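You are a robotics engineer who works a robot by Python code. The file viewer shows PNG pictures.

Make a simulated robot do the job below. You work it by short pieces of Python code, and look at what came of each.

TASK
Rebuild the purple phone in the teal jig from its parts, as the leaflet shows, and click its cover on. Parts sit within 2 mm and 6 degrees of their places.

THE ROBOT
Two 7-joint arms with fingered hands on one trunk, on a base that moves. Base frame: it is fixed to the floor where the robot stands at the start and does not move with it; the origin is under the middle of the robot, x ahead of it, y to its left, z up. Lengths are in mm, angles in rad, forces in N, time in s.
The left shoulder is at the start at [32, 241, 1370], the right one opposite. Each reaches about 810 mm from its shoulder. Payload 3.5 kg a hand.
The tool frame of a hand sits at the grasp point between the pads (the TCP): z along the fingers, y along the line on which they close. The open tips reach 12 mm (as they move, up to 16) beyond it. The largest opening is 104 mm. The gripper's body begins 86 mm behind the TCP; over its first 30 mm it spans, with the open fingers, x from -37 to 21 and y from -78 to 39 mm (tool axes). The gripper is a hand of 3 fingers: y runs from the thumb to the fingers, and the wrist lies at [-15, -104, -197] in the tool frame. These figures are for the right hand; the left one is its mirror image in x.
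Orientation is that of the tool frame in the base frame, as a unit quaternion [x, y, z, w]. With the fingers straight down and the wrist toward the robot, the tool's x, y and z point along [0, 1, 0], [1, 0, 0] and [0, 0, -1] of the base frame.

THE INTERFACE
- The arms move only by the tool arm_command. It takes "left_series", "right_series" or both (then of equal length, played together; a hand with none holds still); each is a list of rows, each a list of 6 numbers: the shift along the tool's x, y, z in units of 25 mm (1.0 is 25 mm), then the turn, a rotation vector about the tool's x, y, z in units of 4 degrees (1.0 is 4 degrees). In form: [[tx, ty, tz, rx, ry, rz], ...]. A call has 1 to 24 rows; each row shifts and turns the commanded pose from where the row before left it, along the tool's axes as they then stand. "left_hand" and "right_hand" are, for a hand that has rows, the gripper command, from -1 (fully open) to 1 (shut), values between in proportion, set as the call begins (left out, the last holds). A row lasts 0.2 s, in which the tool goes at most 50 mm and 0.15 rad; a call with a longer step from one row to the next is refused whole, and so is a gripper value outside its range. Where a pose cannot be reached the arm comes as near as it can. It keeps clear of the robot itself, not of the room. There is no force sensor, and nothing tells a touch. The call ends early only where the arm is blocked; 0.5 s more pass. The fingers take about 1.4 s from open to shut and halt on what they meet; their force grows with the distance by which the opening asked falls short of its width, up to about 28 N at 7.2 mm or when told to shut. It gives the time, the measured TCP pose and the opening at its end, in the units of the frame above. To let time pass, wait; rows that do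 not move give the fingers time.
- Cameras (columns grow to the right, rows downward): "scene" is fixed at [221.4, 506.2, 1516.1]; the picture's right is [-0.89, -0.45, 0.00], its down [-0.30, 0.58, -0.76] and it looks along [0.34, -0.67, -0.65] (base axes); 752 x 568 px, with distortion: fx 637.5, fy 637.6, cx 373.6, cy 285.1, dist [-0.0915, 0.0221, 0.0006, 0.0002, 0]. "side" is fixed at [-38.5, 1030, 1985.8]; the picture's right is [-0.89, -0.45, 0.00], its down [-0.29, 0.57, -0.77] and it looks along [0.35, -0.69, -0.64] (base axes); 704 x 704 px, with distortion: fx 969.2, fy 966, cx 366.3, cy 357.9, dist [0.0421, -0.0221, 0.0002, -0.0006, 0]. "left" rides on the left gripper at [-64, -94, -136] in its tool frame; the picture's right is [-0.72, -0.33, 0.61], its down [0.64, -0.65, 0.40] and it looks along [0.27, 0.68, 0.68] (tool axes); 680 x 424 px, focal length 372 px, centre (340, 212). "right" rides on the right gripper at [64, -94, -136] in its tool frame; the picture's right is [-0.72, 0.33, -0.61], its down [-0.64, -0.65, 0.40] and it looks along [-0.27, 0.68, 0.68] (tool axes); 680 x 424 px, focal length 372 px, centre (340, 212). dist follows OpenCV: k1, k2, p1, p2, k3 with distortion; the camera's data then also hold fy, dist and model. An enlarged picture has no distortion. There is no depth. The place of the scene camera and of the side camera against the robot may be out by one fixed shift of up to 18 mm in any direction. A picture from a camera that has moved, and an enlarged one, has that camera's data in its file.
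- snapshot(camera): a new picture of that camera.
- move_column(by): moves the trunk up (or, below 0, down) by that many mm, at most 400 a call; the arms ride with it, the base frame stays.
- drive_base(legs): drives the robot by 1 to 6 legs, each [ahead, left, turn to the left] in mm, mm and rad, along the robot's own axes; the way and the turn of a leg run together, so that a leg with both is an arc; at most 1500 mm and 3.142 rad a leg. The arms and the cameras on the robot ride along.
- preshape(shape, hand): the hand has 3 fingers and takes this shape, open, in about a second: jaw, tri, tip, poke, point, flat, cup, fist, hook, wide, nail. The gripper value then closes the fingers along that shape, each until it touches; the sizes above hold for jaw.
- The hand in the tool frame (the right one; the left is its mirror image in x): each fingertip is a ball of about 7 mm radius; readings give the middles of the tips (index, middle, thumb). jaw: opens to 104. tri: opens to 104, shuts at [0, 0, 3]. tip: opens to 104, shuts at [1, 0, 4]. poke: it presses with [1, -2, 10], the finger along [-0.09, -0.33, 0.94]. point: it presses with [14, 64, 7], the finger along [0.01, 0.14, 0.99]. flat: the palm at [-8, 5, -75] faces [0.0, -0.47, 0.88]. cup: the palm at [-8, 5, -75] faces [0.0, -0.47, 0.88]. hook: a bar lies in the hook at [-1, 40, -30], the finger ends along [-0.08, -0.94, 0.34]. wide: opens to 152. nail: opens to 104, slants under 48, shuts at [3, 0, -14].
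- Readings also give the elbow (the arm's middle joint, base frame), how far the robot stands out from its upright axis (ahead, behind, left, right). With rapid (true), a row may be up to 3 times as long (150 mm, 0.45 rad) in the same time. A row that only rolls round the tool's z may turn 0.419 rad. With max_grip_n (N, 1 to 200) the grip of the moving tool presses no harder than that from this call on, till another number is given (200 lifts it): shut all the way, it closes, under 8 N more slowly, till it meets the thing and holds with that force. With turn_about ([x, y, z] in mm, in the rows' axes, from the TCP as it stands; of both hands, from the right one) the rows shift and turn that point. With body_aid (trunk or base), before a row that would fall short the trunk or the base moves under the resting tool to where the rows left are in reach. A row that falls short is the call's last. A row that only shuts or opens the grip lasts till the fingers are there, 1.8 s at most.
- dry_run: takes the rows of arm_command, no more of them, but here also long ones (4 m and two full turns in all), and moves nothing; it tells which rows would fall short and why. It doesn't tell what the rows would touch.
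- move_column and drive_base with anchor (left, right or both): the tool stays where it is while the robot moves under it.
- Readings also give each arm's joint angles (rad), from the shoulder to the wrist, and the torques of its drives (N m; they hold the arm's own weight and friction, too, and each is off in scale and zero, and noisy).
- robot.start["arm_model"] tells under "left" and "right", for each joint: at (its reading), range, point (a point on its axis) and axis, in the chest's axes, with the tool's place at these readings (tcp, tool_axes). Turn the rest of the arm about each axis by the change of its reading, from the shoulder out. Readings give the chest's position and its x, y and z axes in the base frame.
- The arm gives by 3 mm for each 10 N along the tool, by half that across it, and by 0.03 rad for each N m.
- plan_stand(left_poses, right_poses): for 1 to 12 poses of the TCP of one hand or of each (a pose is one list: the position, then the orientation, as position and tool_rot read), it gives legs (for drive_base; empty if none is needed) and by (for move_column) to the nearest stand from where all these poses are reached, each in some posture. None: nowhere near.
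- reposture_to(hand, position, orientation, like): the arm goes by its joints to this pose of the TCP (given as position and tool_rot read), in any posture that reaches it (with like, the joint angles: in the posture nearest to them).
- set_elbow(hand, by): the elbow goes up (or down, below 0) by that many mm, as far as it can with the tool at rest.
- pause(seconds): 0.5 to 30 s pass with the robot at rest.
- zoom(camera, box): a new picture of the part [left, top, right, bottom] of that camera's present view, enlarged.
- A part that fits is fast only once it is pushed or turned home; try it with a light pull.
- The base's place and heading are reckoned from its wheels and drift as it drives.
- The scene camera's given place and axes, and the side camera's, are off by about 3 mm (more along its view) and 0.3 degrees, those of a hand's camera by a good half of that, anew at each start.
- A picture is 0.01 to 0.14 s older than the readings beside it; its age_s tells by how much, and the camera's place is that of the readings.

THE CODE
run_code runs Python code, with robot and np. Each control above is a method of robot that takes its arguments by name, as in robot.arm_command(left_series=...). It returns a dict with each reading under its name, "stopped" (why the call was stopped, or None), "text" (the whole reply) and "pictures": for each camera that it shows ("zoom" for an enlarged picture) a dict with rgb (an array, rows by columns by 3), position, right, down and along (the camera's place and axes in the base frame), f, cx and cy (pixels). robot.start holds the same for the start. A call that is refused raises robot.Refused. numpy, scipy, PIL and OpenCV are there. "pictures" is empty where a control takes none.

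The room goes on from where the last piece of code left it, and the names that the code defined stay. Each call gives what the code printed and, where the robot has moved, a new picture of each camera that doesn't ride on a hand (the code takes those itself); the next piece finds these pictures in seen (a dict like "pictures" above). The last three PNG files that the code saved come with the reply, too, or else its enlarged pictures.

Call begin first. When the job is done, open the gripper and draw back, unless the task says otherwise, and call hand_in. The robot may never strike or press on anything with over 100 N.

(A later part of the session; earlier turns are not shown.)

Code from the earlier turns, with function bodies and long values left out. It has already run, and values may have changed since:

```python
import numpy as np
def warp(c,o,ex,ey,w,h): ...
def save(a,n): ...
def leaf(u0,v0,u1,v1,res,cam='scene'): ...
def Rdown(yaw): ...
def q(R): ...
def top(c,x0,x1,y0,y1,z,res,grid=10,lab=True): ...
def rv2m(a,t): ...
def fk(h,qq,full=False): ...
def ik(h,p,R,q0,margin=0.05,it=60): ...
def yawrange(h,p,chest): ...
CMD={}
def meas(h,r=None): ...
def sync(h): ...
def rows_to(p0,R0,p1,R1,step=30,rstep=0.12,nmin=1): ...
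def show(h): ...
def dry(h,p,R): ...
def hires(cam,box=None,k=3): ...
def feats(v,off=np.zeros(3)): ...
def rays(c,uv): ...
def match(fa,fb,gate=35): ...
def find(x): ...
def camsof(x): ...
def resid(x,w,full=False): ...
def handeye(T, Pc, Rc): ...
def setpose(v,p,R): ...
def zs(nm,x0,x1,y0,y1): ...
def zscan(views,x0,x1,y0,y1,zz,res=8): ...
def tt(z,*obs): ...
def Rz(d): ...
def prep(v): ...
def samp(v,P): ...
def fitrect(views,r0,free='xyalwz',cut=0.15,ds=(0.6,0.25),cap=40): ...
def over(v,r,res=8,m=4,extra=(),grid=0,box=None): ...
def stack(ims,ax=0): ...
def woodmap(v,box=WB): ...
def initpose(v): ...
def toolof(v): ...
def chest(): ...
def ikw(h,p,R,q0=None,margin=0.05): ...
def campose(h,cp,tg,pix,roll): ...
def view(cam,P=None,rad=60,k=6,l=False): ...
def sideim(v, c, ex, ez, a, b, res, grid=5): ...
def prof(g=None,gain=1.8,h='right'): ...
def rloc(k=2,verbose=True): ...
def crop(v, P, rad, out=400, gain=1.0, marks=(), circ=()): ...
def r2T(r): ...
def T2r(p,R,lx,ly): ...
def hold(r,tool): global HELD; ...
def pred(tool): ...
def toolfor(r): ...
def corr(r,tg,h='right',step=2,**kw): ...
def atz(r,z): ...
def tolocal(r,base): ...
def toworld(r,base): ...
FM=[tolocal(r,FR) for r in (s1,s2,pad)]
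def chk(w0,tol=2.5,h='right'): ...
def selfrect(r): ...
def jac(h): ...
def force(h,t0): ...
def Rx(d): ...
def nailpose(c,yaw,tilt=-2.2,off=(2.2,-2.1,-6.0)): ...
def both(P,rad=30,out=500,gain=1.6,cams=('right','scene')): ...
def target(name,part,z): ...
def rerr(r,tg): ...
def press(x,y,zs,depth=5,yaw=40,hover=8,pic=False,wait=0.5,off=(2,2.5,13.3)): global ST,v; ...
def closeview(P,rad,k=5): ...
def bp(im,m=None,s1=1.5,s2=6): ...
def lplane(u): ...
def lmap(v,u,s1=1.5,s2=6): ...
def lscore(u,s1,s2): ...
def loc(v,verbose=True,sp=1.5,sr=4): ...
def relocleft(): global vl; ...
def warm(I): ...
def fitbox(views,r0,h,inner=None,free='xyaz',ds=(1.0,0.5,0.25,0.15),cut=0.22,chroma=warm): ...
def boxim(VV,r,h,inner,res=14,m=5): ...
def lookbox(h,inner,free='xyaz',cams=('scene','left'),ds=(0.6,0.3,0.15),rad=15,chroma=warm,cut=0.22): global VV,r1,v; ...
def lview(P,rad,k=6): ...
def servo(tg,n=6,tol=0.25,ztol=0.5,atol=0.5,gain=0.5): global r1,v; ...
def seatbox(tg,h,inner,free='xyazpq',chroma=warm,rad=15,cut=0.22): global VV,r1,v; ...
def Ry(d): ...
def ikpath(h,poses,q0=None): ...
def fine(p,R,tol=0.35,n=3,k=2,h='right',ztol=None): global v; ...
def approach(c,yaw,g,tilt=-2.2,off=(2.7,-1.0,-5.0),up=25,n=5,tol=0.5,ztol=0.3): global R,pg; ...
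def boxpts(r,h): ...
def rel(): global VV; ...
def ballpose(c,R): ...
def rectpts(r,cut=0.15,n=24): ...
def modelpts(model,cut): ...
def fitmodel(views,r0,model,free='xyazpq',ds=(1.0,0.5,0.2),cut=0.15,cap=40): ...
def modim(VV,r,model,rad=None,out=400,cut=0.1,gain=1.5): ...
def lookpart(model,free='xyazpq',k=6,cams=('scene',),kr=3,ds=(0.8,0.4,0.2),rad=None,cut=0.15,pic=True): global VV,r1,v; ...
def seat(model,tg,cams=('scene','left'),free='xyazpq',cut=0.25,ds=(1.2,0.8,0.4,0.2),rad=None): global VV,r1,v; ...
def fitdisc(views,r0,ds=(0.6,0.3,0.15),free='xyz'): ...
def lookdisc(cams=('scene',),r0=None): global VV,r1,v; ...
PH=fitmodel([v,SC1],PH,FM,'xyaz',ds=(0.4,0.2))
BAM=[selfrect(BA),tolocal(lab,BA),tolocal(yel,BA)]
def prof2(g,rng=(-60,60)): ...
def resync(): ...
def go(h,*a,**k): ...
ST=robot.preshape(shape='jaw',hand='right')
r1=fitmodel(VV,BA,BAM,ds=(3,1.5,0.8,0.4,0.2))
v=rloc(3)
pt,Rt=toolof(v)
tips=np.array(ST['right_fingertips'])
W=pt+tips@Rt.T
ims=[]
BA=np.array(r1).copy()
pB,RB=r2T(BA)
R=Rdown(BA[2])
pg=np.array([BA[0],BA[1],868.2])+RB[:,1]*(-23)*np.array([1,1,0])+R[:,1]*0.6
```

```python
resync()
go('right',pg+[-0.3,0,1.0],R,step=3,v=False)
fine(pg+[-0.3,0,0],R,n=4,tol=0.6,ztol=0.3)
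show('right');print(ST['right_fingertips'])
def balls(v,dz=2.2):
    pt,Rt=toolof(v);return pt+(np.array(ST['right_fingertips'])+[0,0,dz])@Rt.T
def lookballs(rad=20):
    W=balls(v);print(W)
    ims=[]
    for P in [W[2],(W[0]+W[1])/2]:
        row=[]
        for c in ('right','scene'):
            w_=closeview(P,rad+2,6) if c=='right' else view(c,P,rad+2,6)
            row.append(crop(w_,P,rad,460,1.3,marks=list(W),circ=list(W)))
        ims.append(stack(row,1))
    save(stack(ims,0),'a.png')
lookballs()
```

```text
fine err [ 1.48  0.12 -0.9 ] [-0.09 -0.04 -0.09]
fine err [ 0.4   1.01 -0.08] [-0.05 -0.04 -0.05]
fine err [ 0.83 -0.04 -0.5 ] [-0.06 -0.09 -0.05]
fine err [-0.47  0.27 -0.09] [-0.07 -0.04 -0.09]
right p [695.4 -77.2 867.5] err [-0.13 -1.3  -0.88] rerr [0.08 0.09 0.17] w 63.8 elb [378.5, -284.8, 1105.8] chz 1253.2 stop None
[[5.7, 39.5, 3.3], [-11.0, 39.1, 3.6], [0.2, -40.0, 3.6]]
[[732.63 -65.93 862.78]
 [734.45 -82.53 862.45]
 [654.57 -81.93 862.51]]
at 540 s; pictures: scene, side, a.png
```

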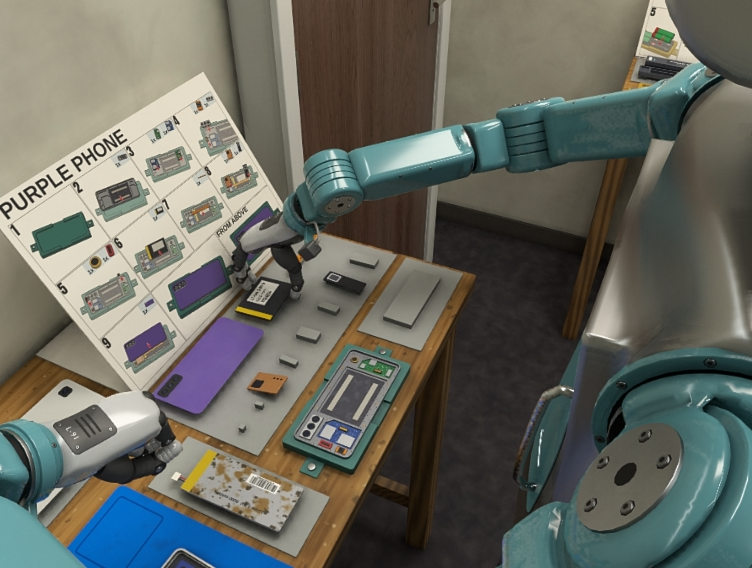

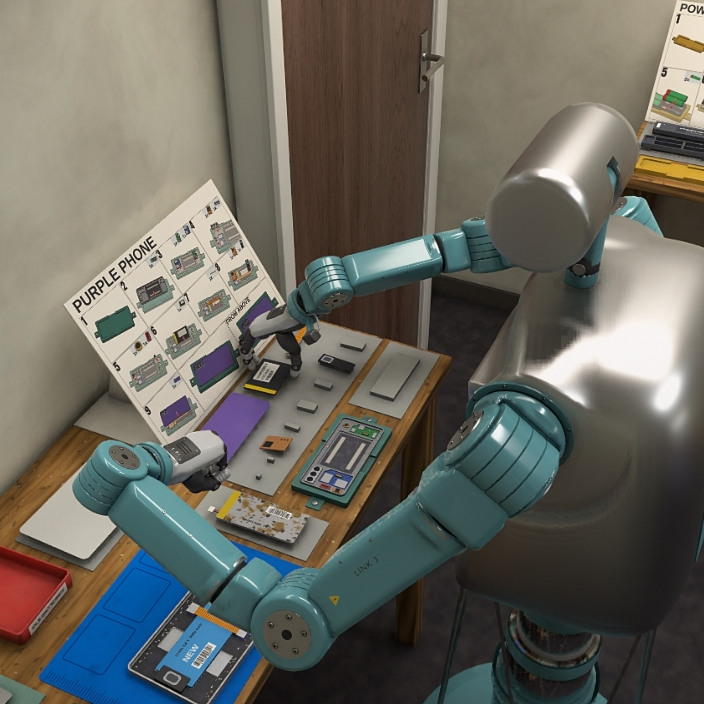

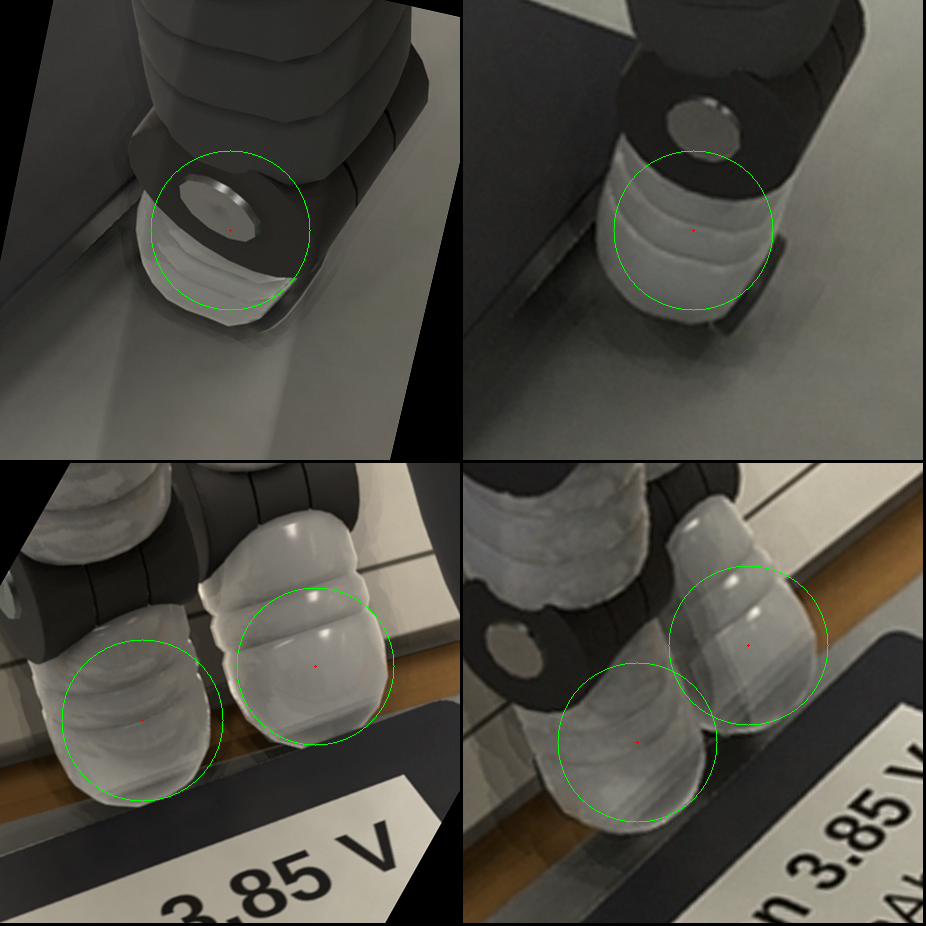

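```python
go('right',g=0.1,nmin=4,max_grip_n=6)
print(ST['right_fingertips'])
v=rloc(3)
P=r2T(BA)[0]
VV=[v,view('scene',P,50,6),view('side',P,50,6)]
r1=fitmodel(VV,BA,BAM,'xyazpq',ds=(1.5,0.8,0.4,0.2));print(r1,BA)
save(modim(VV,r1,BAM),'a.png')
```

```text
right p [695.5 -77.5 867.4] err [-0.03 -1.6  -0.98] rerr [0.08 0.09 0.17] w 55.3 elb [378.5, -284.8, 1105.8] chz 1253.2 stop None
[[5.7, 33.7, 3.8], [-11.3, 34.7, 4.2], [0.7, -37.6, 3.1]]
loc right [(5681, 1.0)] [-1.01  0.37  0.58  0.88 -0.78 -0.37]
true tool [694.58 -77.05 868.02] vs cmd [-0.95 -1.14 -0.36] rot [0.13 0.04 0.14]
[690.6  -53.98   8.01  59.3   83.56 864.27  -0.1   -0.1 ] [690.47 -53.83   7.54  59.3   83.56 864.28   0.11  -0.05]
at 541 s; pictures: scene, side, a.png
```

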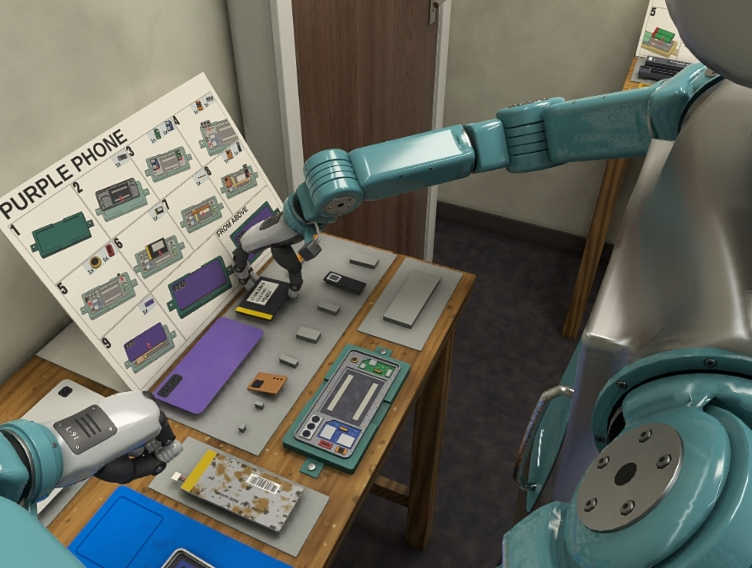

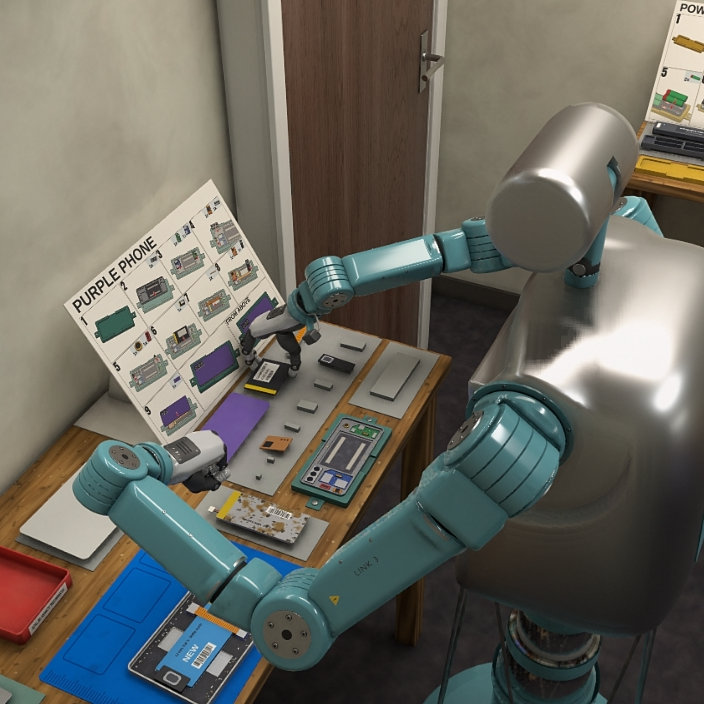

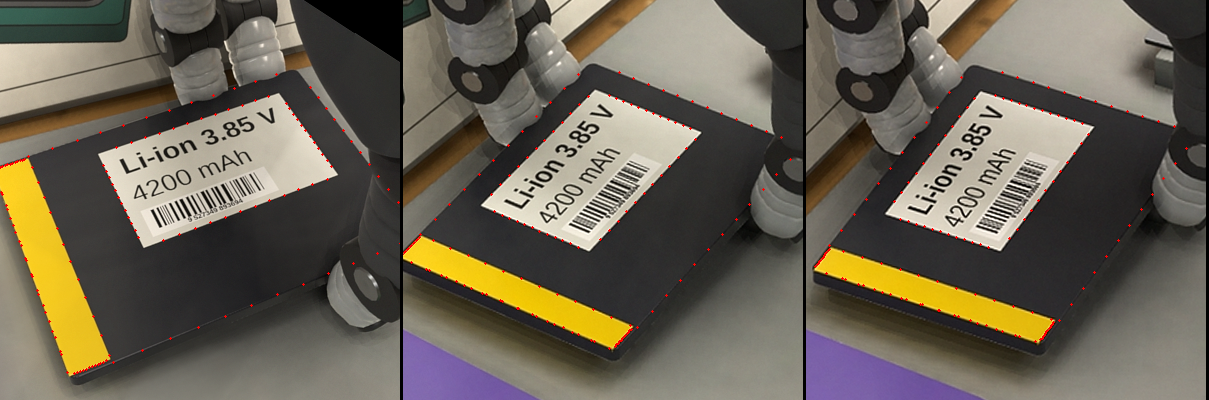

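```python
hold(r1,toolof(v))
go('right',CMD['right'][0]+[0,0,6],step=2)
ST=robot.pause(seconds=1.0)
r1=lookpart(BAM,cams=('scene','side'),ds=(2.5,1.5,0.8,0.4,0.2))
print(ST['right_fingertips'])
```

```text
held at [23.39 -0.86  3.8 ]
right p [694.2 -76.8 874.2] err [-1.33 -0.9  -0.18] rerr [0.16 0.01 0.17] w 55.3 elb [381.1, -282.4, 1107.8] chz 1253.2 stop None
loc right [(6000, 1.0)] [ 0.16  0.35 -0.55  0.52 -1.24 -0.34]
true tool [694.51 -76.62 873.55] vs cmd [-1.02 -0.71 -0.83] rot [0.11 0.02 0.15]
pred [690.53 -53.55   8.01  59.3   83.56 869.79  -0.12  -0.13]
fit  [690.41 -53.32   7.67  59.3   83.56 868.88  -1.48  -0.6 ]
[[5.7, 33.7, 3.8], [-10.8, 33.4, 3.4], [0.7, -37.6, 3.1]]
at 543 s; pictures: scene, side, a.png
```

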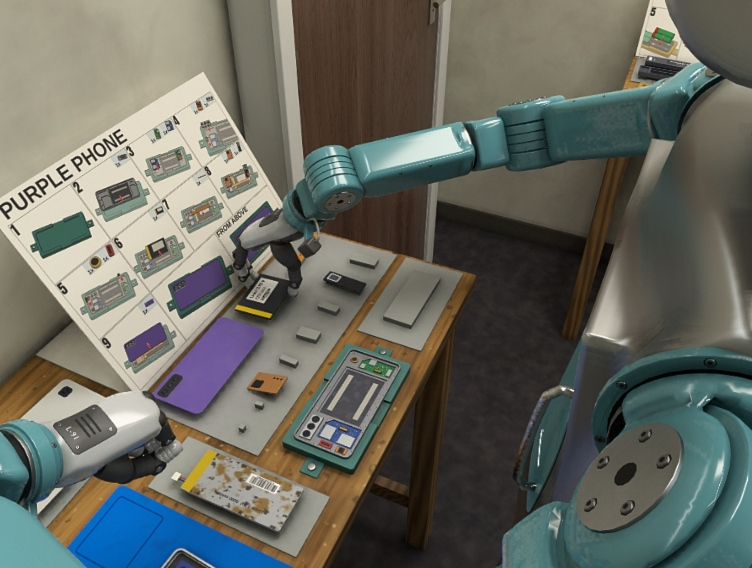

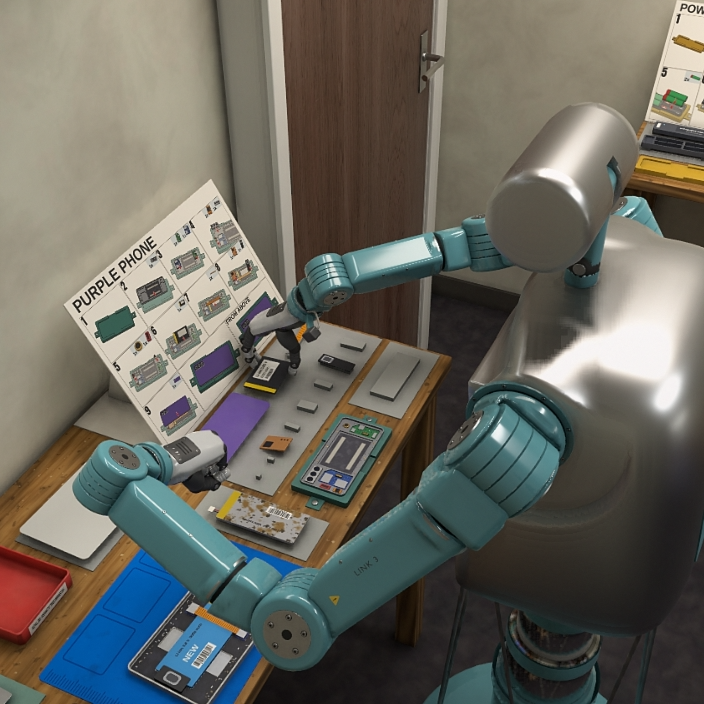

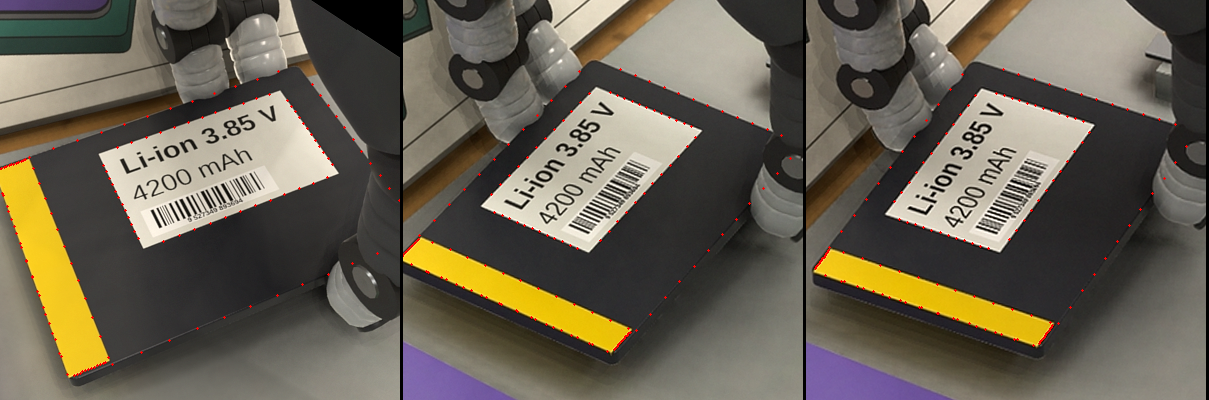

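```python
hold(r1,toolof(v))
ST=robot.pause(seconds=4.0)
r1=lookpart(BAM,cams=('scene','side'),ds=(2.5,1.5,0.8,0.4,0.2))
print(ST['right_fingertips'],ST['right_opening'] if 'right_opening' in ST else '')
```

```text
held at [23.63 -0.94  4.72]
loc right [(6000, 1.0)] [ 0.11  0.45 -0.57  0.03 -1.47 -0.97]
true tool [694.46 -76.54 873.58] vs cmd [-1.08 -0.64 -0.8 ] rot [0.08 0.   0.11]
pred [690.38 -53.24   7.63  59.3   83.56 868.9   -1.5   -0.61]
fit  [690.41 -53.81   8.    59.3   83.56 868.45  -2.74  -0.34]
[[5.7, 33.7, 3.8], [-11.2, 35.3, 3.5], [0.7, -37.6, 3.1]]
at 547 s; pictures: scene, side, a.png
```

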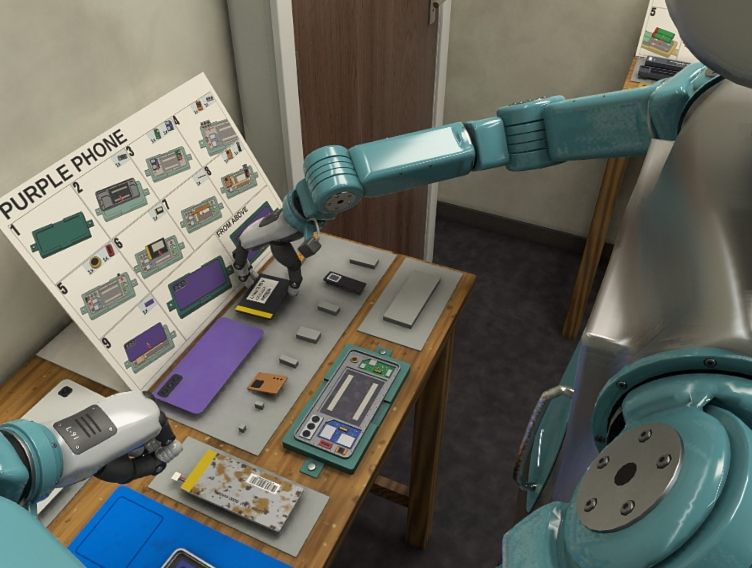

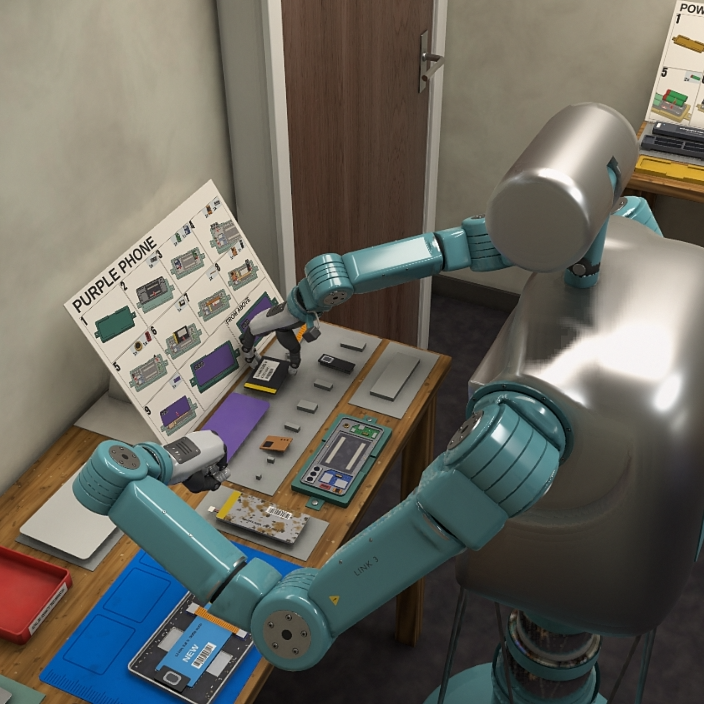

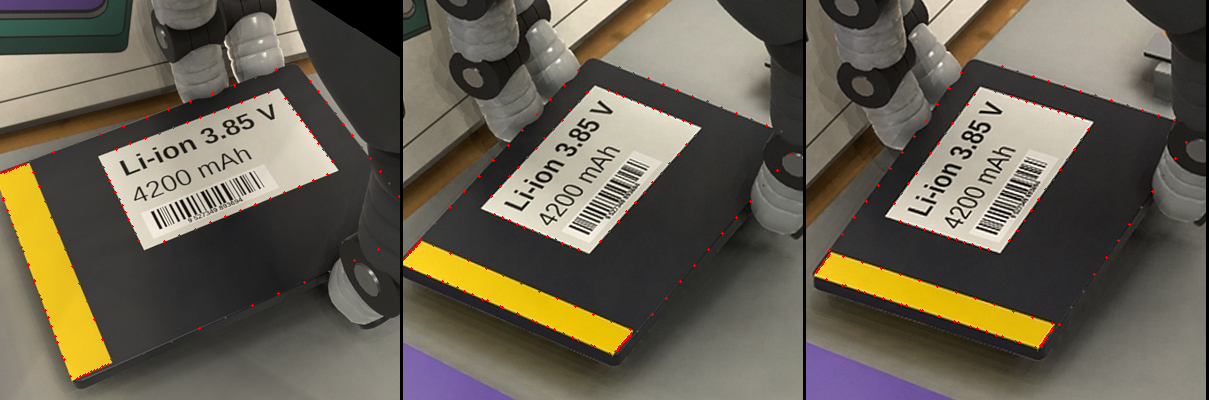

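```python
hold(r1,toolof(v))
go('right',g=0.1,nmin=3,max_grip_n=13)
r1=lookpart(BAM,cams=('scene','side'),ds=(2.5,1.5,0.8,0.4,0.2));hold(r1,toolof(v));print(ST['right_fingertips'])
ST=robot.pause(seconds=4.0)
r1=lookpart(BAM,cams=('scene','side'),ds=(2.5,1.5,0.8,0.4,0.2));hold(r1,toolof(v))
print(ST['right_fingertips']);show('right')
```

```text
held at [23.06 -0.99  5.17]
right p [694.2 -76.9 874. ] err [-1.33 -1.   -0.38] rerr [0.08 0.09 0.17] w 54.3 elb [381.1, -282.4, 1107.8] chz 1253.2 stop None
loc right [(6000, 1.0)] [ 0.08  0.48 -0.52  0.07 -1.5  -1.16]
true tool [694.42 -76.53 873.63] vs cmd [-1.11 -0.62 -0.75] rot [0.08 0.   0.1 ]
pred [690.38 -53.79   7.99  59.3   83.56 868.49  -2.73  -0.34]
fit  [690.21 -53.42   8.31  59.3   83.56 867.21  -5.63  -0.96]
held at [23.45 -1.1   6.45]
[[5.7, 33.7, 3.8], [-11.2, 33.9, 4.6], [0.1, -35.2, 3.6]]
loc right [(6000, 1.0)] [ 0.09  0.43 -0.59  0.11 -1.58 -0.85]
true tool [694.46 -76.55 873.57] vs cmd [-1.07 -0.64 -0.81] rot [ 0.08 -0.    0.12]
pred [690.25 -53.44   8.33  59.3   83.56 867.15  -5.63  -0.97]
fit  [690.35 -53.11   7.8   59.3   83.56 867.12  -5.35  -0.83]
held at [23.76 -0.95  6.48]
[[5.7, 33.7, 3.8], [-11.2, 33.9, 4.6], [0.1, -35.2, 3.6]]
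right p [694.2 -76.9 874. ] err [-1.33 -1.   -0.38] rerr [0.08 0.09 0.17] w 54.1 elb [381.1, -282.4, 1107.8] chz 1253.2 stop None
at 552 s; pictures: scene, side, a.png
```

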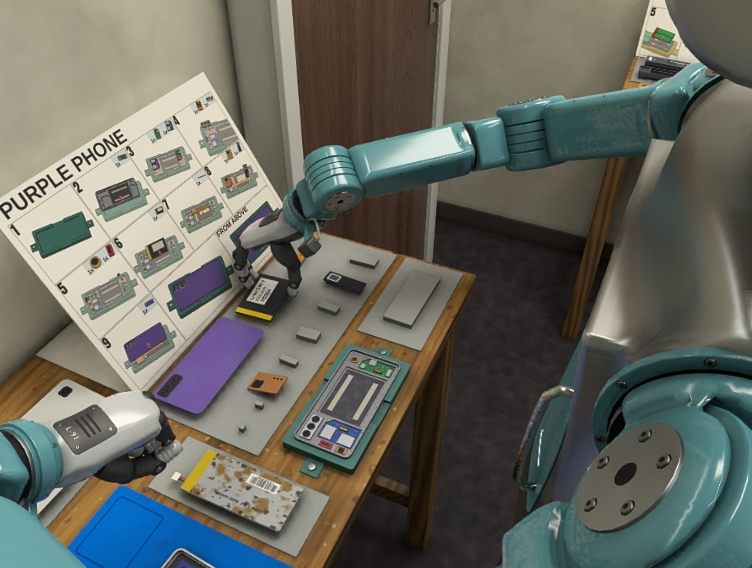

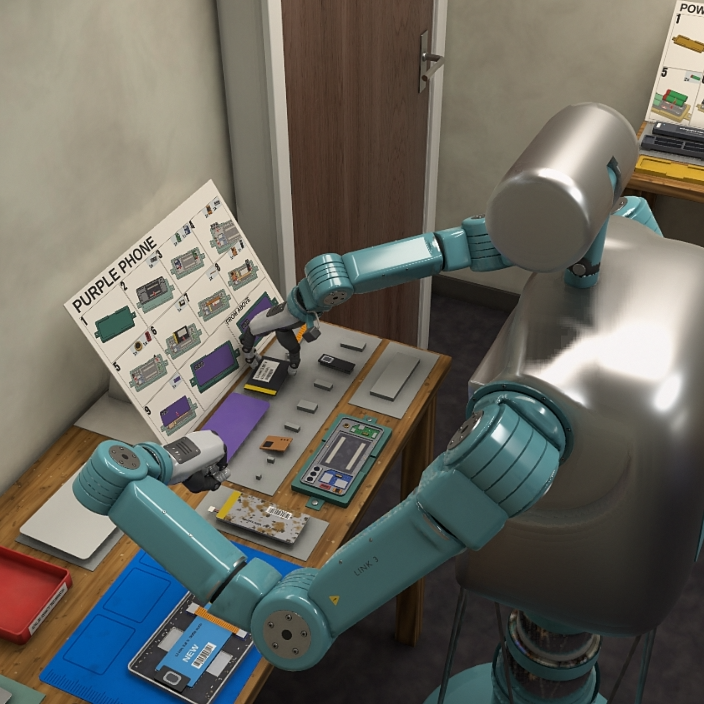

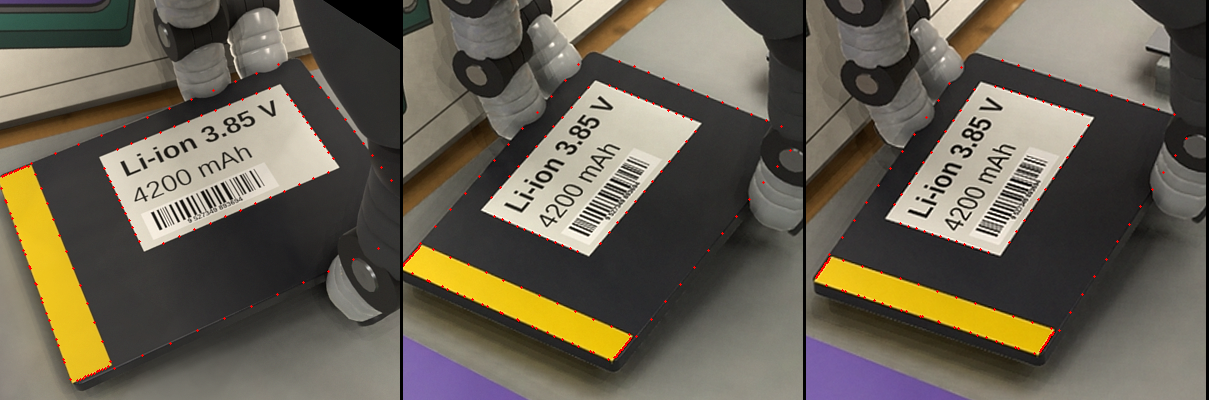

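```python
go('right',CMD['right'][0]+[0,0,-5.5],step=1.5)
go('right',g=-0.26,nmin=3)
v=rloc(3);resync()
P=r2T(BA)[0]
VV=[v,view('scene',P,50,6),view('side',P,50,6)]
r1=fitmodel(VV,BA,BAM,'xyazpq',ds=(1.5,0.8,0.4,0.2));print(r1,BA)
save(modim(VV,r1,BAM),'a.png')
```

```text
right p [695.  -75.  867.6] err [-0.53  0.9  -1.28] rerr [0.08 0.09 0.17] w 53.9 elb [381.0, -284.7, 1105.9] chz 1253.2 stop None
right p [695.  -75.  867.7] err [-0.53  0.9  -1.18] rerr [0.08 0.09 0.17] w 66.0 elb [381.0, -284.7, 1105.9] chz 1253.2 stop None
loc right [(5750, 0.99)] [-0.95 -0.78  0.68  0.39 -1.33 -1.16]
true tool [694.17 -75.84 868.5 ] vs cmd [-1.36  0.06 -0.38] rot [0.1  0.01 0.1 ]
[689.88 -52.41   7.92  59.3   83.56 864.24   0.12  -0.11] [690.47 -53.83   7.54  59.3   83.56 864.28   0.11  -0.05]
at 555 s; pictures: scene, side, a.png
```

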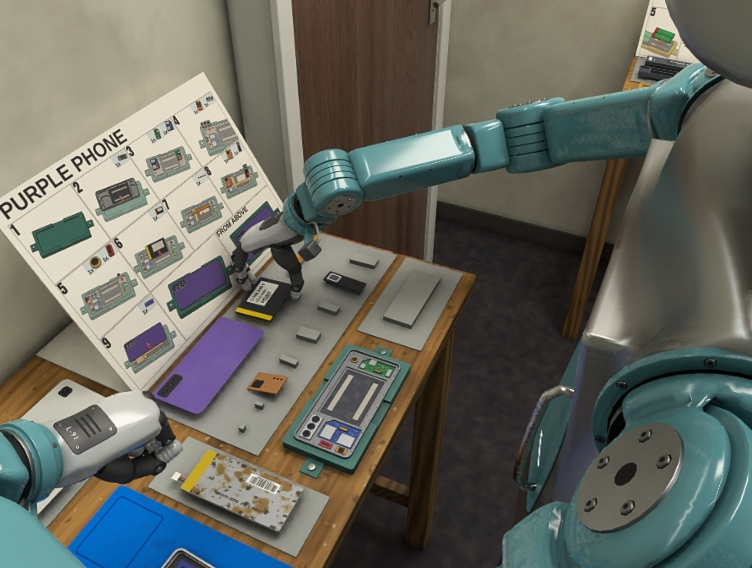

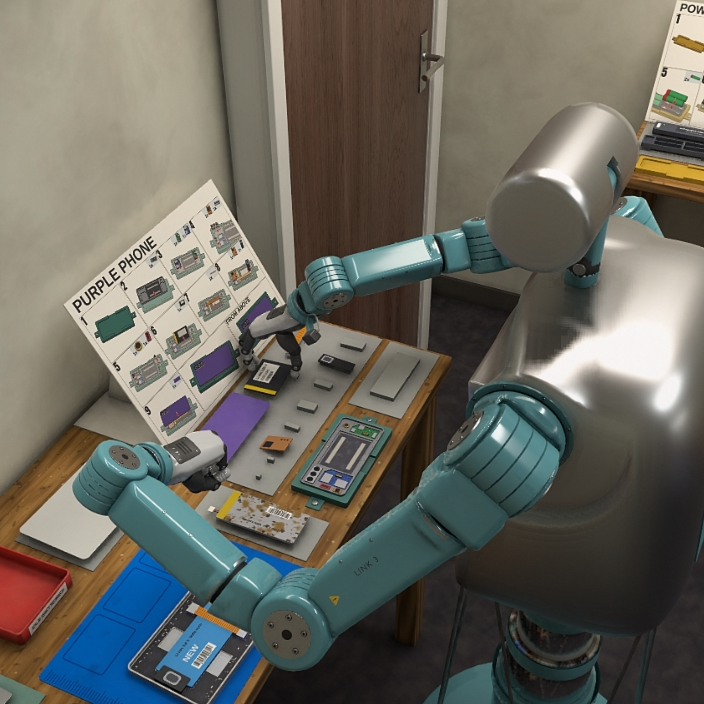

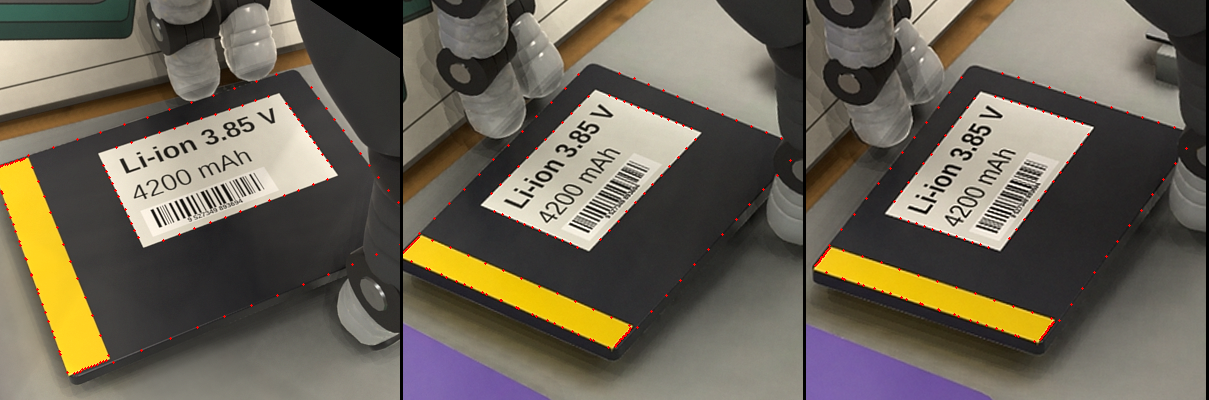

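```python
BA=np.array(r1).copy()
pB,RB=r2T(BA)
R=Rdown(BA[2])
pg=np.array([BA[0],BA[1],868.3])+R[:,1]*0.8+R[:,0]*0.5
go('right',CMD['right'][0]+[0,0,14],step=5,v=False)
go('right',pg+[0,0,14],R,step=10,v=False)
fine(pg+[0,0,13],R,n=2,tol=0.6);resync()
go('right',pg+[0,0,1.0],R,step=3,v=False)
fine(pg,R,n=5,tol=0.6,ztol=0.3)
go('right',g=0.1,nmin=4,max_grip_n=7)
print(ST['right_fingertips'])
v=rloc(3)
P=r2T(BA)[0]
VV=[v,view('scene',P,50,6),view('side',P,50,6)]
r1=fitmodel(VV,BA,BAM,'xyazpq',ds=(1.5,0.8,0.4,0.2));print(r1,BA)
hold(r1,toolof(v))
save(modim(VV,r1,BAM),'a.png')
```

```text
fine err [ 1.4   0.36 -1.43] [-0.05 -0.06  0.32]
fine err [-0.19  1.14 -0.34] [-0.04 -0.09  0.31]
fine err [-1.89 -0.82  0.31] [ 0.37  0.24 -0.21]
fine err [-0.13 -0.    0.25] [ 0.35  0.28 -0.27]
right p [691.5 -52.2 868. ] err [ 2.38  0.05 -1.47] rerr [-0.46 -0.27  0.26] w 55.9 elb [385.6, -267.1, 1098.7] chz 1253.2 stop None
[[6.8, 33.1, 4.2], [-11.3, 34.3, 4.1], [0.6, -37.1, 3.5]]
loc right [(6000, 1.0)] [-0.58  0.31  0.05  0.79  0.53 -0.38]
true tool [690.83 -51.82 867.96] vs cmd [ 1.72  0.43 -1.51] rot [-0.41 -0.24  0.24]
[689.49 -52.5    8.36  59.3   83.56 864.22   0.11  -0.53] [689.88 -52.41   7.92  59.3   83.56 864.24   0.12  -0.11]
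held at [-0.45 -1.44  3.74]
at 561 s; pictures: scene, side, a.png
```

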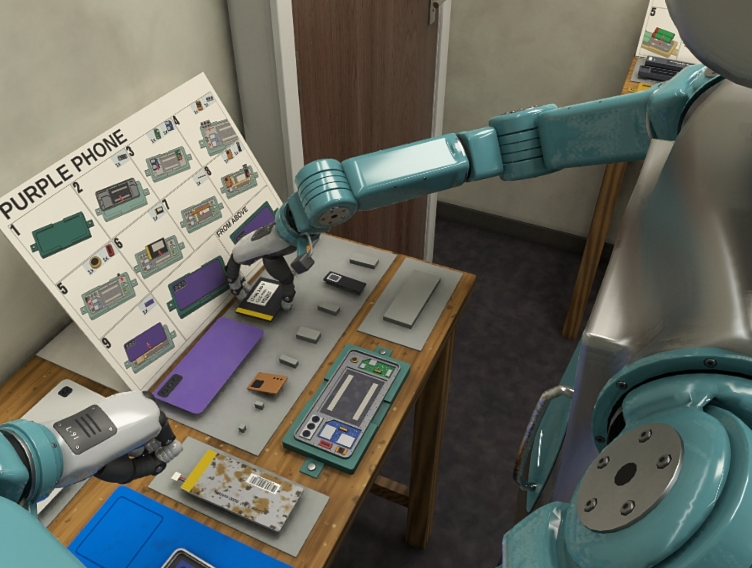

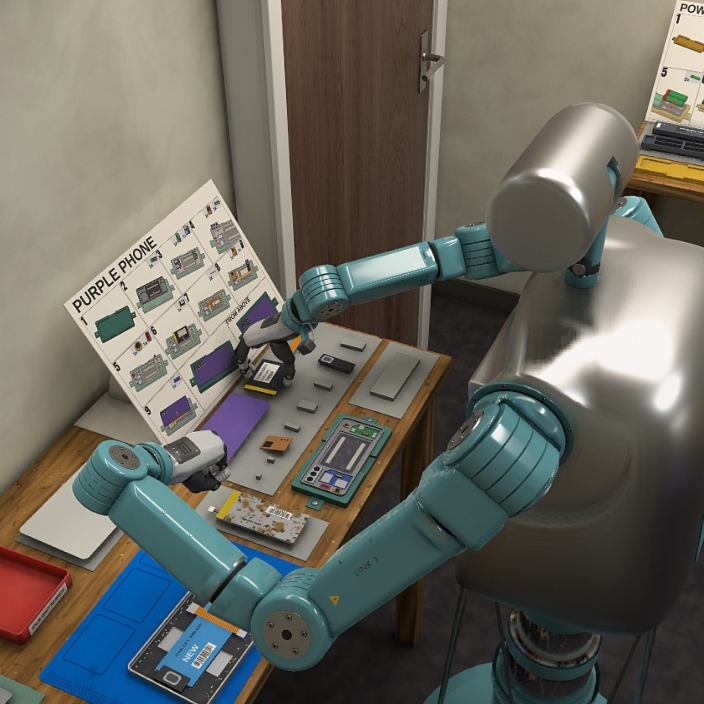

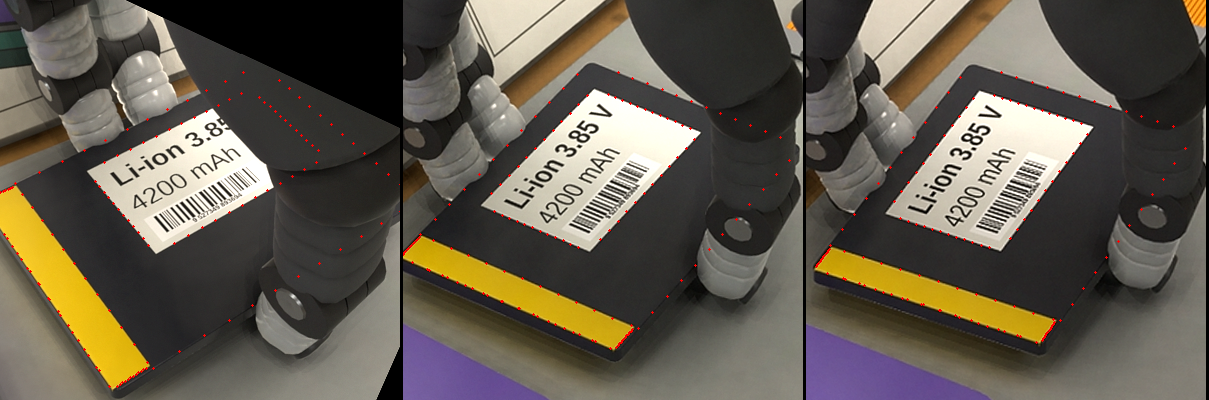

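```python
go('right',CMD['right'][0]+[0,0,6],step=2)
r1=lookpart(BAM,cams=('scene','side'),ds=(2.5,1.5,0.8,0.4,0.2));hold(r1,toolof(v));print(ST['right_fingertips'])
ST=robot.pause(seconds=6.0)
r1=lookpart(BAM,cams=('scene','side'),ds=(2.5,1.5,0.8,0.4,0.2));hold(r1,toolof(v))
print(ST['right_fingertips']);show('right')
print(FM)
```

```text
right p [690.1 -52.7 872.5] err [ 0.98 -0.45 -2.97] rerr [-0.46 -0.27  0.19] w 56.0 elb [386.5, -267.6, 1098.4] chz 1253.2 stop None
loc right [(6000, 0.99)] [-0.42  0.46  1.26  0.22  1.44 -0.19]
true tool [689.47 -52.23 873.6 ] vs cmd [ 0.36  0.02 -1.87] rot [-0.44 -0.19  0.18]
pred [688.13 -52.91   8.29  59.3   83.56 869.86   0.07  -0.48]
fit  [687.91 -52.91   8.28  59.3   83.56 869.83   0.    -0.66]
held at [-0.42 -1.65  3.77]
[[6.8, 33.1, 4.2], [-11.3, 34.3, 4.1], [0.6, -37.1, 3.5]]
loc right [(6000, 0.99)] [-0.92  0.36  1.07  0.66 -0.91 -0.36]
true tool [689.38 -51.99 873.63] vs cmd [ 0.26  0.26 -1.84] rot [-0.42 -0.32  0.24]
pred [687.82 -52.66   8.34  59.3   83.56 869.86   0.03  -0.79]
fit  [688.04 -52.75   8.07  59.3   83.56 869.28  -0.92  -0.1 ]
held at [-0.54 -1.45  4.35]
[[6.8, 33.1, 4.2], [-11.3, 34.3, 4.1], [0.6, -37.1, 3.5]]
right p [690.2 -52.4 872.5] err [ 1.08 -0.15 -2.97] rerr [-0.46 -0.27  0.26] w 55.8 elb [386.5, -267.6, 1098.4] chz 1253.2 stop None
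[array([17.92, -8.95, -0.  ,  7.01, 64.06, -5.93,  0.  ,  0.  ]), array([-17.99,  -9.01,   0.  ,   7.01,  64.15,  -5.96,   0.  ,   0.  ]), array([-0.04, -8.85,  0.02, 55.82, 79.79, -5.95,  0.  ,  0.  ])]
at 568 s; pictures: scene, side, a.png
```

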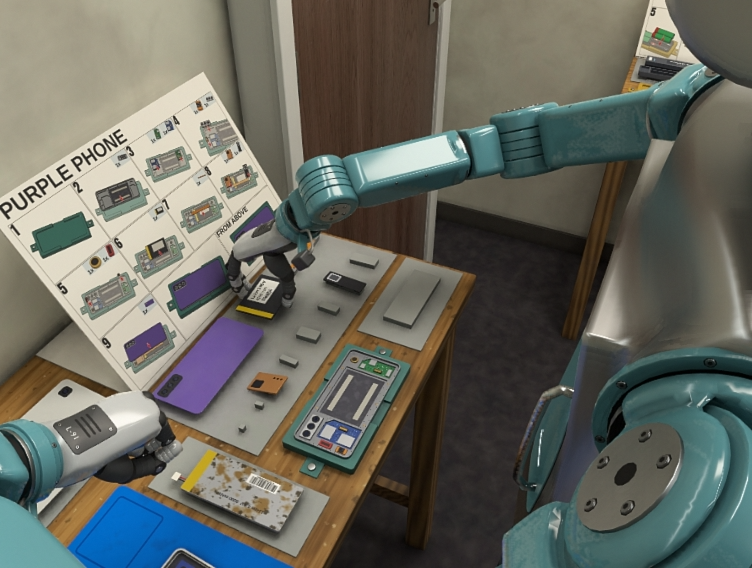

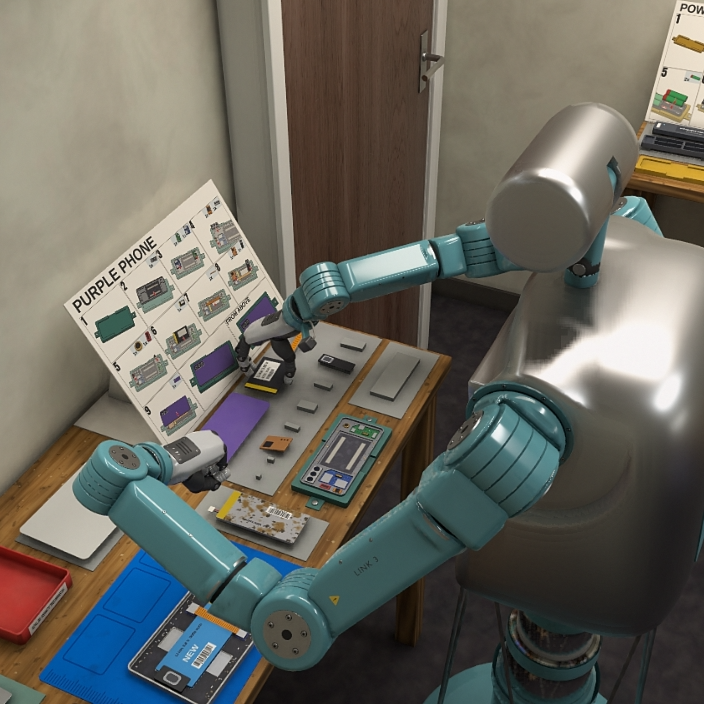

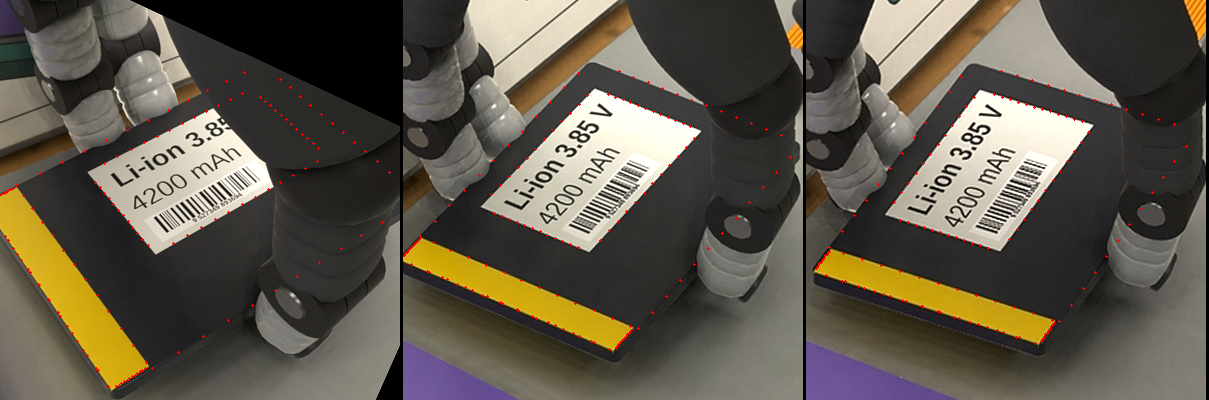

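```python
for i in range(2):
    ST=robot.pause(seconds=4.0)
    r1=lookpart(BAM,cams=('scene','side'),ds=(2.5,1.5,0.8,0.4,0.2));hold(r1,toolof(v))
    print(ST['right_fingertips']);show('right')
```

```text
loc right [(6000, 0.99)] [-0.94  0.37  1.07  0.82 -0.88 -0.5 ]
true tool [689.35 -51.98 873.62] vs cmd [ 0.23  0.27 -1.85] rot [-0.41 -0.32  0.24]
pred [688.02 -52.74   8.06  59.3   83.56 869.27  -0.91  -0.09]
fit  [688.03 -52.74   8.07  59.3   83.56 869.29  -0.92  -0.09]
held at [-0.54 -1.44  4.33]
[[6.8, 33.1, 4.2], [-11.3, 34.3, 4.1], [0.6, -37.1, 3.5]]
right p [690.2 -52.4 872.5] err [ 1.08 -0.15 -2.97] rerr [-0.46 -0.27  0.26] w 55.8 elb [386.5, -267.6, 1098.4] chz 1253.2 stop None
loc right [(6000, 0.99)] [-0.94  0.38  1.09  0.69 -0.81 -0.41]
true tool [689.35 -51.97 873.64] vs cmd [ 0.23  0.28 -1.83] rot [-0.42 -0.32  0.24]
pred [688.02 -52.74   8.08  59.3   83.56 869.31  -0.93  -0.08]
fit  [688.33 -53.29   9.2   59.3   83.56 869.6    0.73   0.25]
held at [-1.14 -1.21  4.04]
[[5.7, 34.5, 4.2], [-11.3, 34.3, 4.1], [-1.4, -37.6, 3.4]]
right p [690.2 -52.4 872.5] err [ 1.08 -0.15 -2.97] rerr [-0.46 -0.27  0.26] w 55.2 elb [386.5, -267.6, 1098.4] chz 1253.2 stop None
at 576 s; pictures: scene, side, a.png
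```

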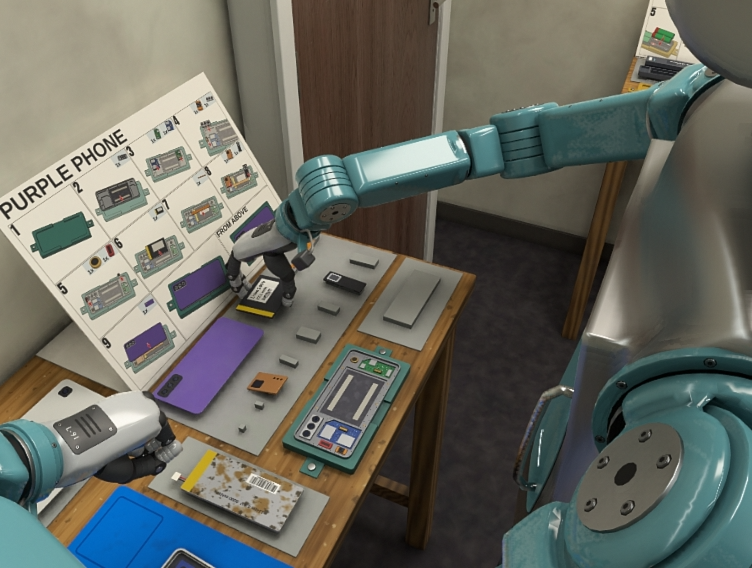

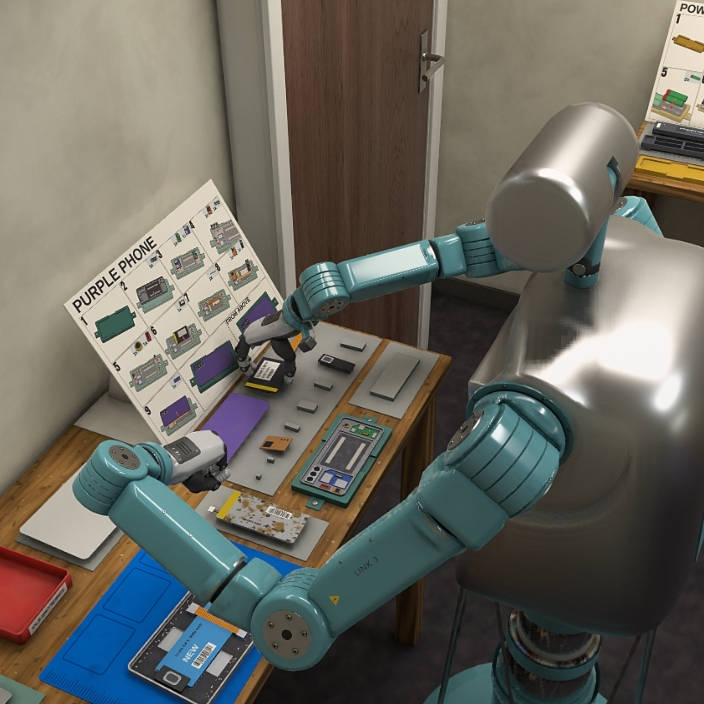

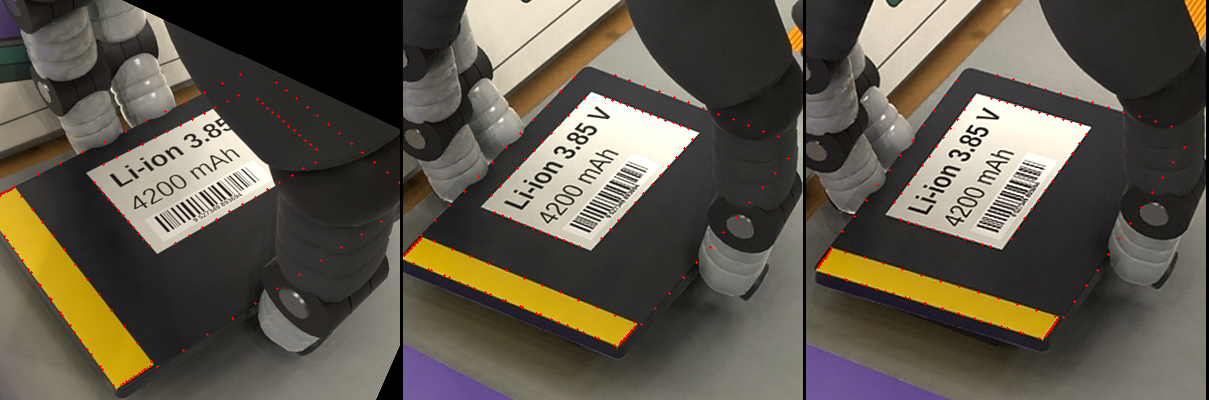

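```python
P=np.array([PH[0],PH[1],860.])
VF=[view('scene',P,90,5),view('side',P,90,5),lview(P,90,4)]
ph=fitmodel(VF,PH,FM,'xya',ds=(0.8,0.4,0.2));print(ph,PH)
VF0=VF
resync()
tg=target('bay',BA,874.3);print(tg)
pt,Rt=toolfor(atz(tg,888));print(pt)
ikpath('right',[(CMD['right'][0]+[-10,0,22],CMD['right'][1]),(pt+[0,0,3],Rt)])
go('right',CMD['right'][0]+[-8,0,22],step=8,v=False)
go('right',pt+[0,0,3],Rt,step=18)
r1=lookpart(BAM,cams=('scene','left'),ds=(2.5,1.5,0.8,0.4,0.2));hold(r1,toolof(v))
```

```text
loc left [(20000, 0.84)] [-0.11 -2.85 -2.65 -3.14  1.74  4.02]
[483.5   58.17   2.72  76.67 163.65 864.4    0.     0.  ] [483.49  58.11   2.71  76.67 163.65 864.4    0.     0.  ]
[483.91  49.34   2.71  59.3   83.56 874.3    0.     0.  ]
[485.06  50.6  892.03]
[679.35 -51.97 895.64] True True [ 1.07  0.54 -1.21  1.53  0.58 -1.12  0.87] elbow [ 383.8  -282.73 1106.64] wrist [ 576.89  -80.61 1092.37]
[485.06  50.6  895.03] True True [ 0.87  0.39 -1.39  2.12  0.19 -1.75  1.4 ] elbow [ 359.29 -239.43 1048.41] wrist [ 379.6    36.34 1091.78]
right p [486.6  50.8 895.8] err [1.54 0.2  0.77] rerr [0.16 0.43 0.42] w 54.8 elb [359.0, -241.1, 1049.6] chz 1253.0 stop None
loc right [(20000, 0.91), (3220, 0.93)] [ 0.03 -1.34  0.62  1.88 -1.79 -1.78]
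true tool [486.76  49.54 896.47] vs cmd [ 1.7  -1.05  1.44] rot [0.27 0.32 0.32]
pred [485.59  48.3    3.03  59.3   83.56 892.44   0.27   0.33]
loc left [(20000, 0.81)] [-0.07 -2.85 -2.52 -1.15 -0.72  2.37]
fit  [485.55  48.99   1.83  59.3   83.56 892.65   0.35   0.62]
held at [-0.45 -1.23  3.83]
at 580 s; pictures: scene, side, a.png
```

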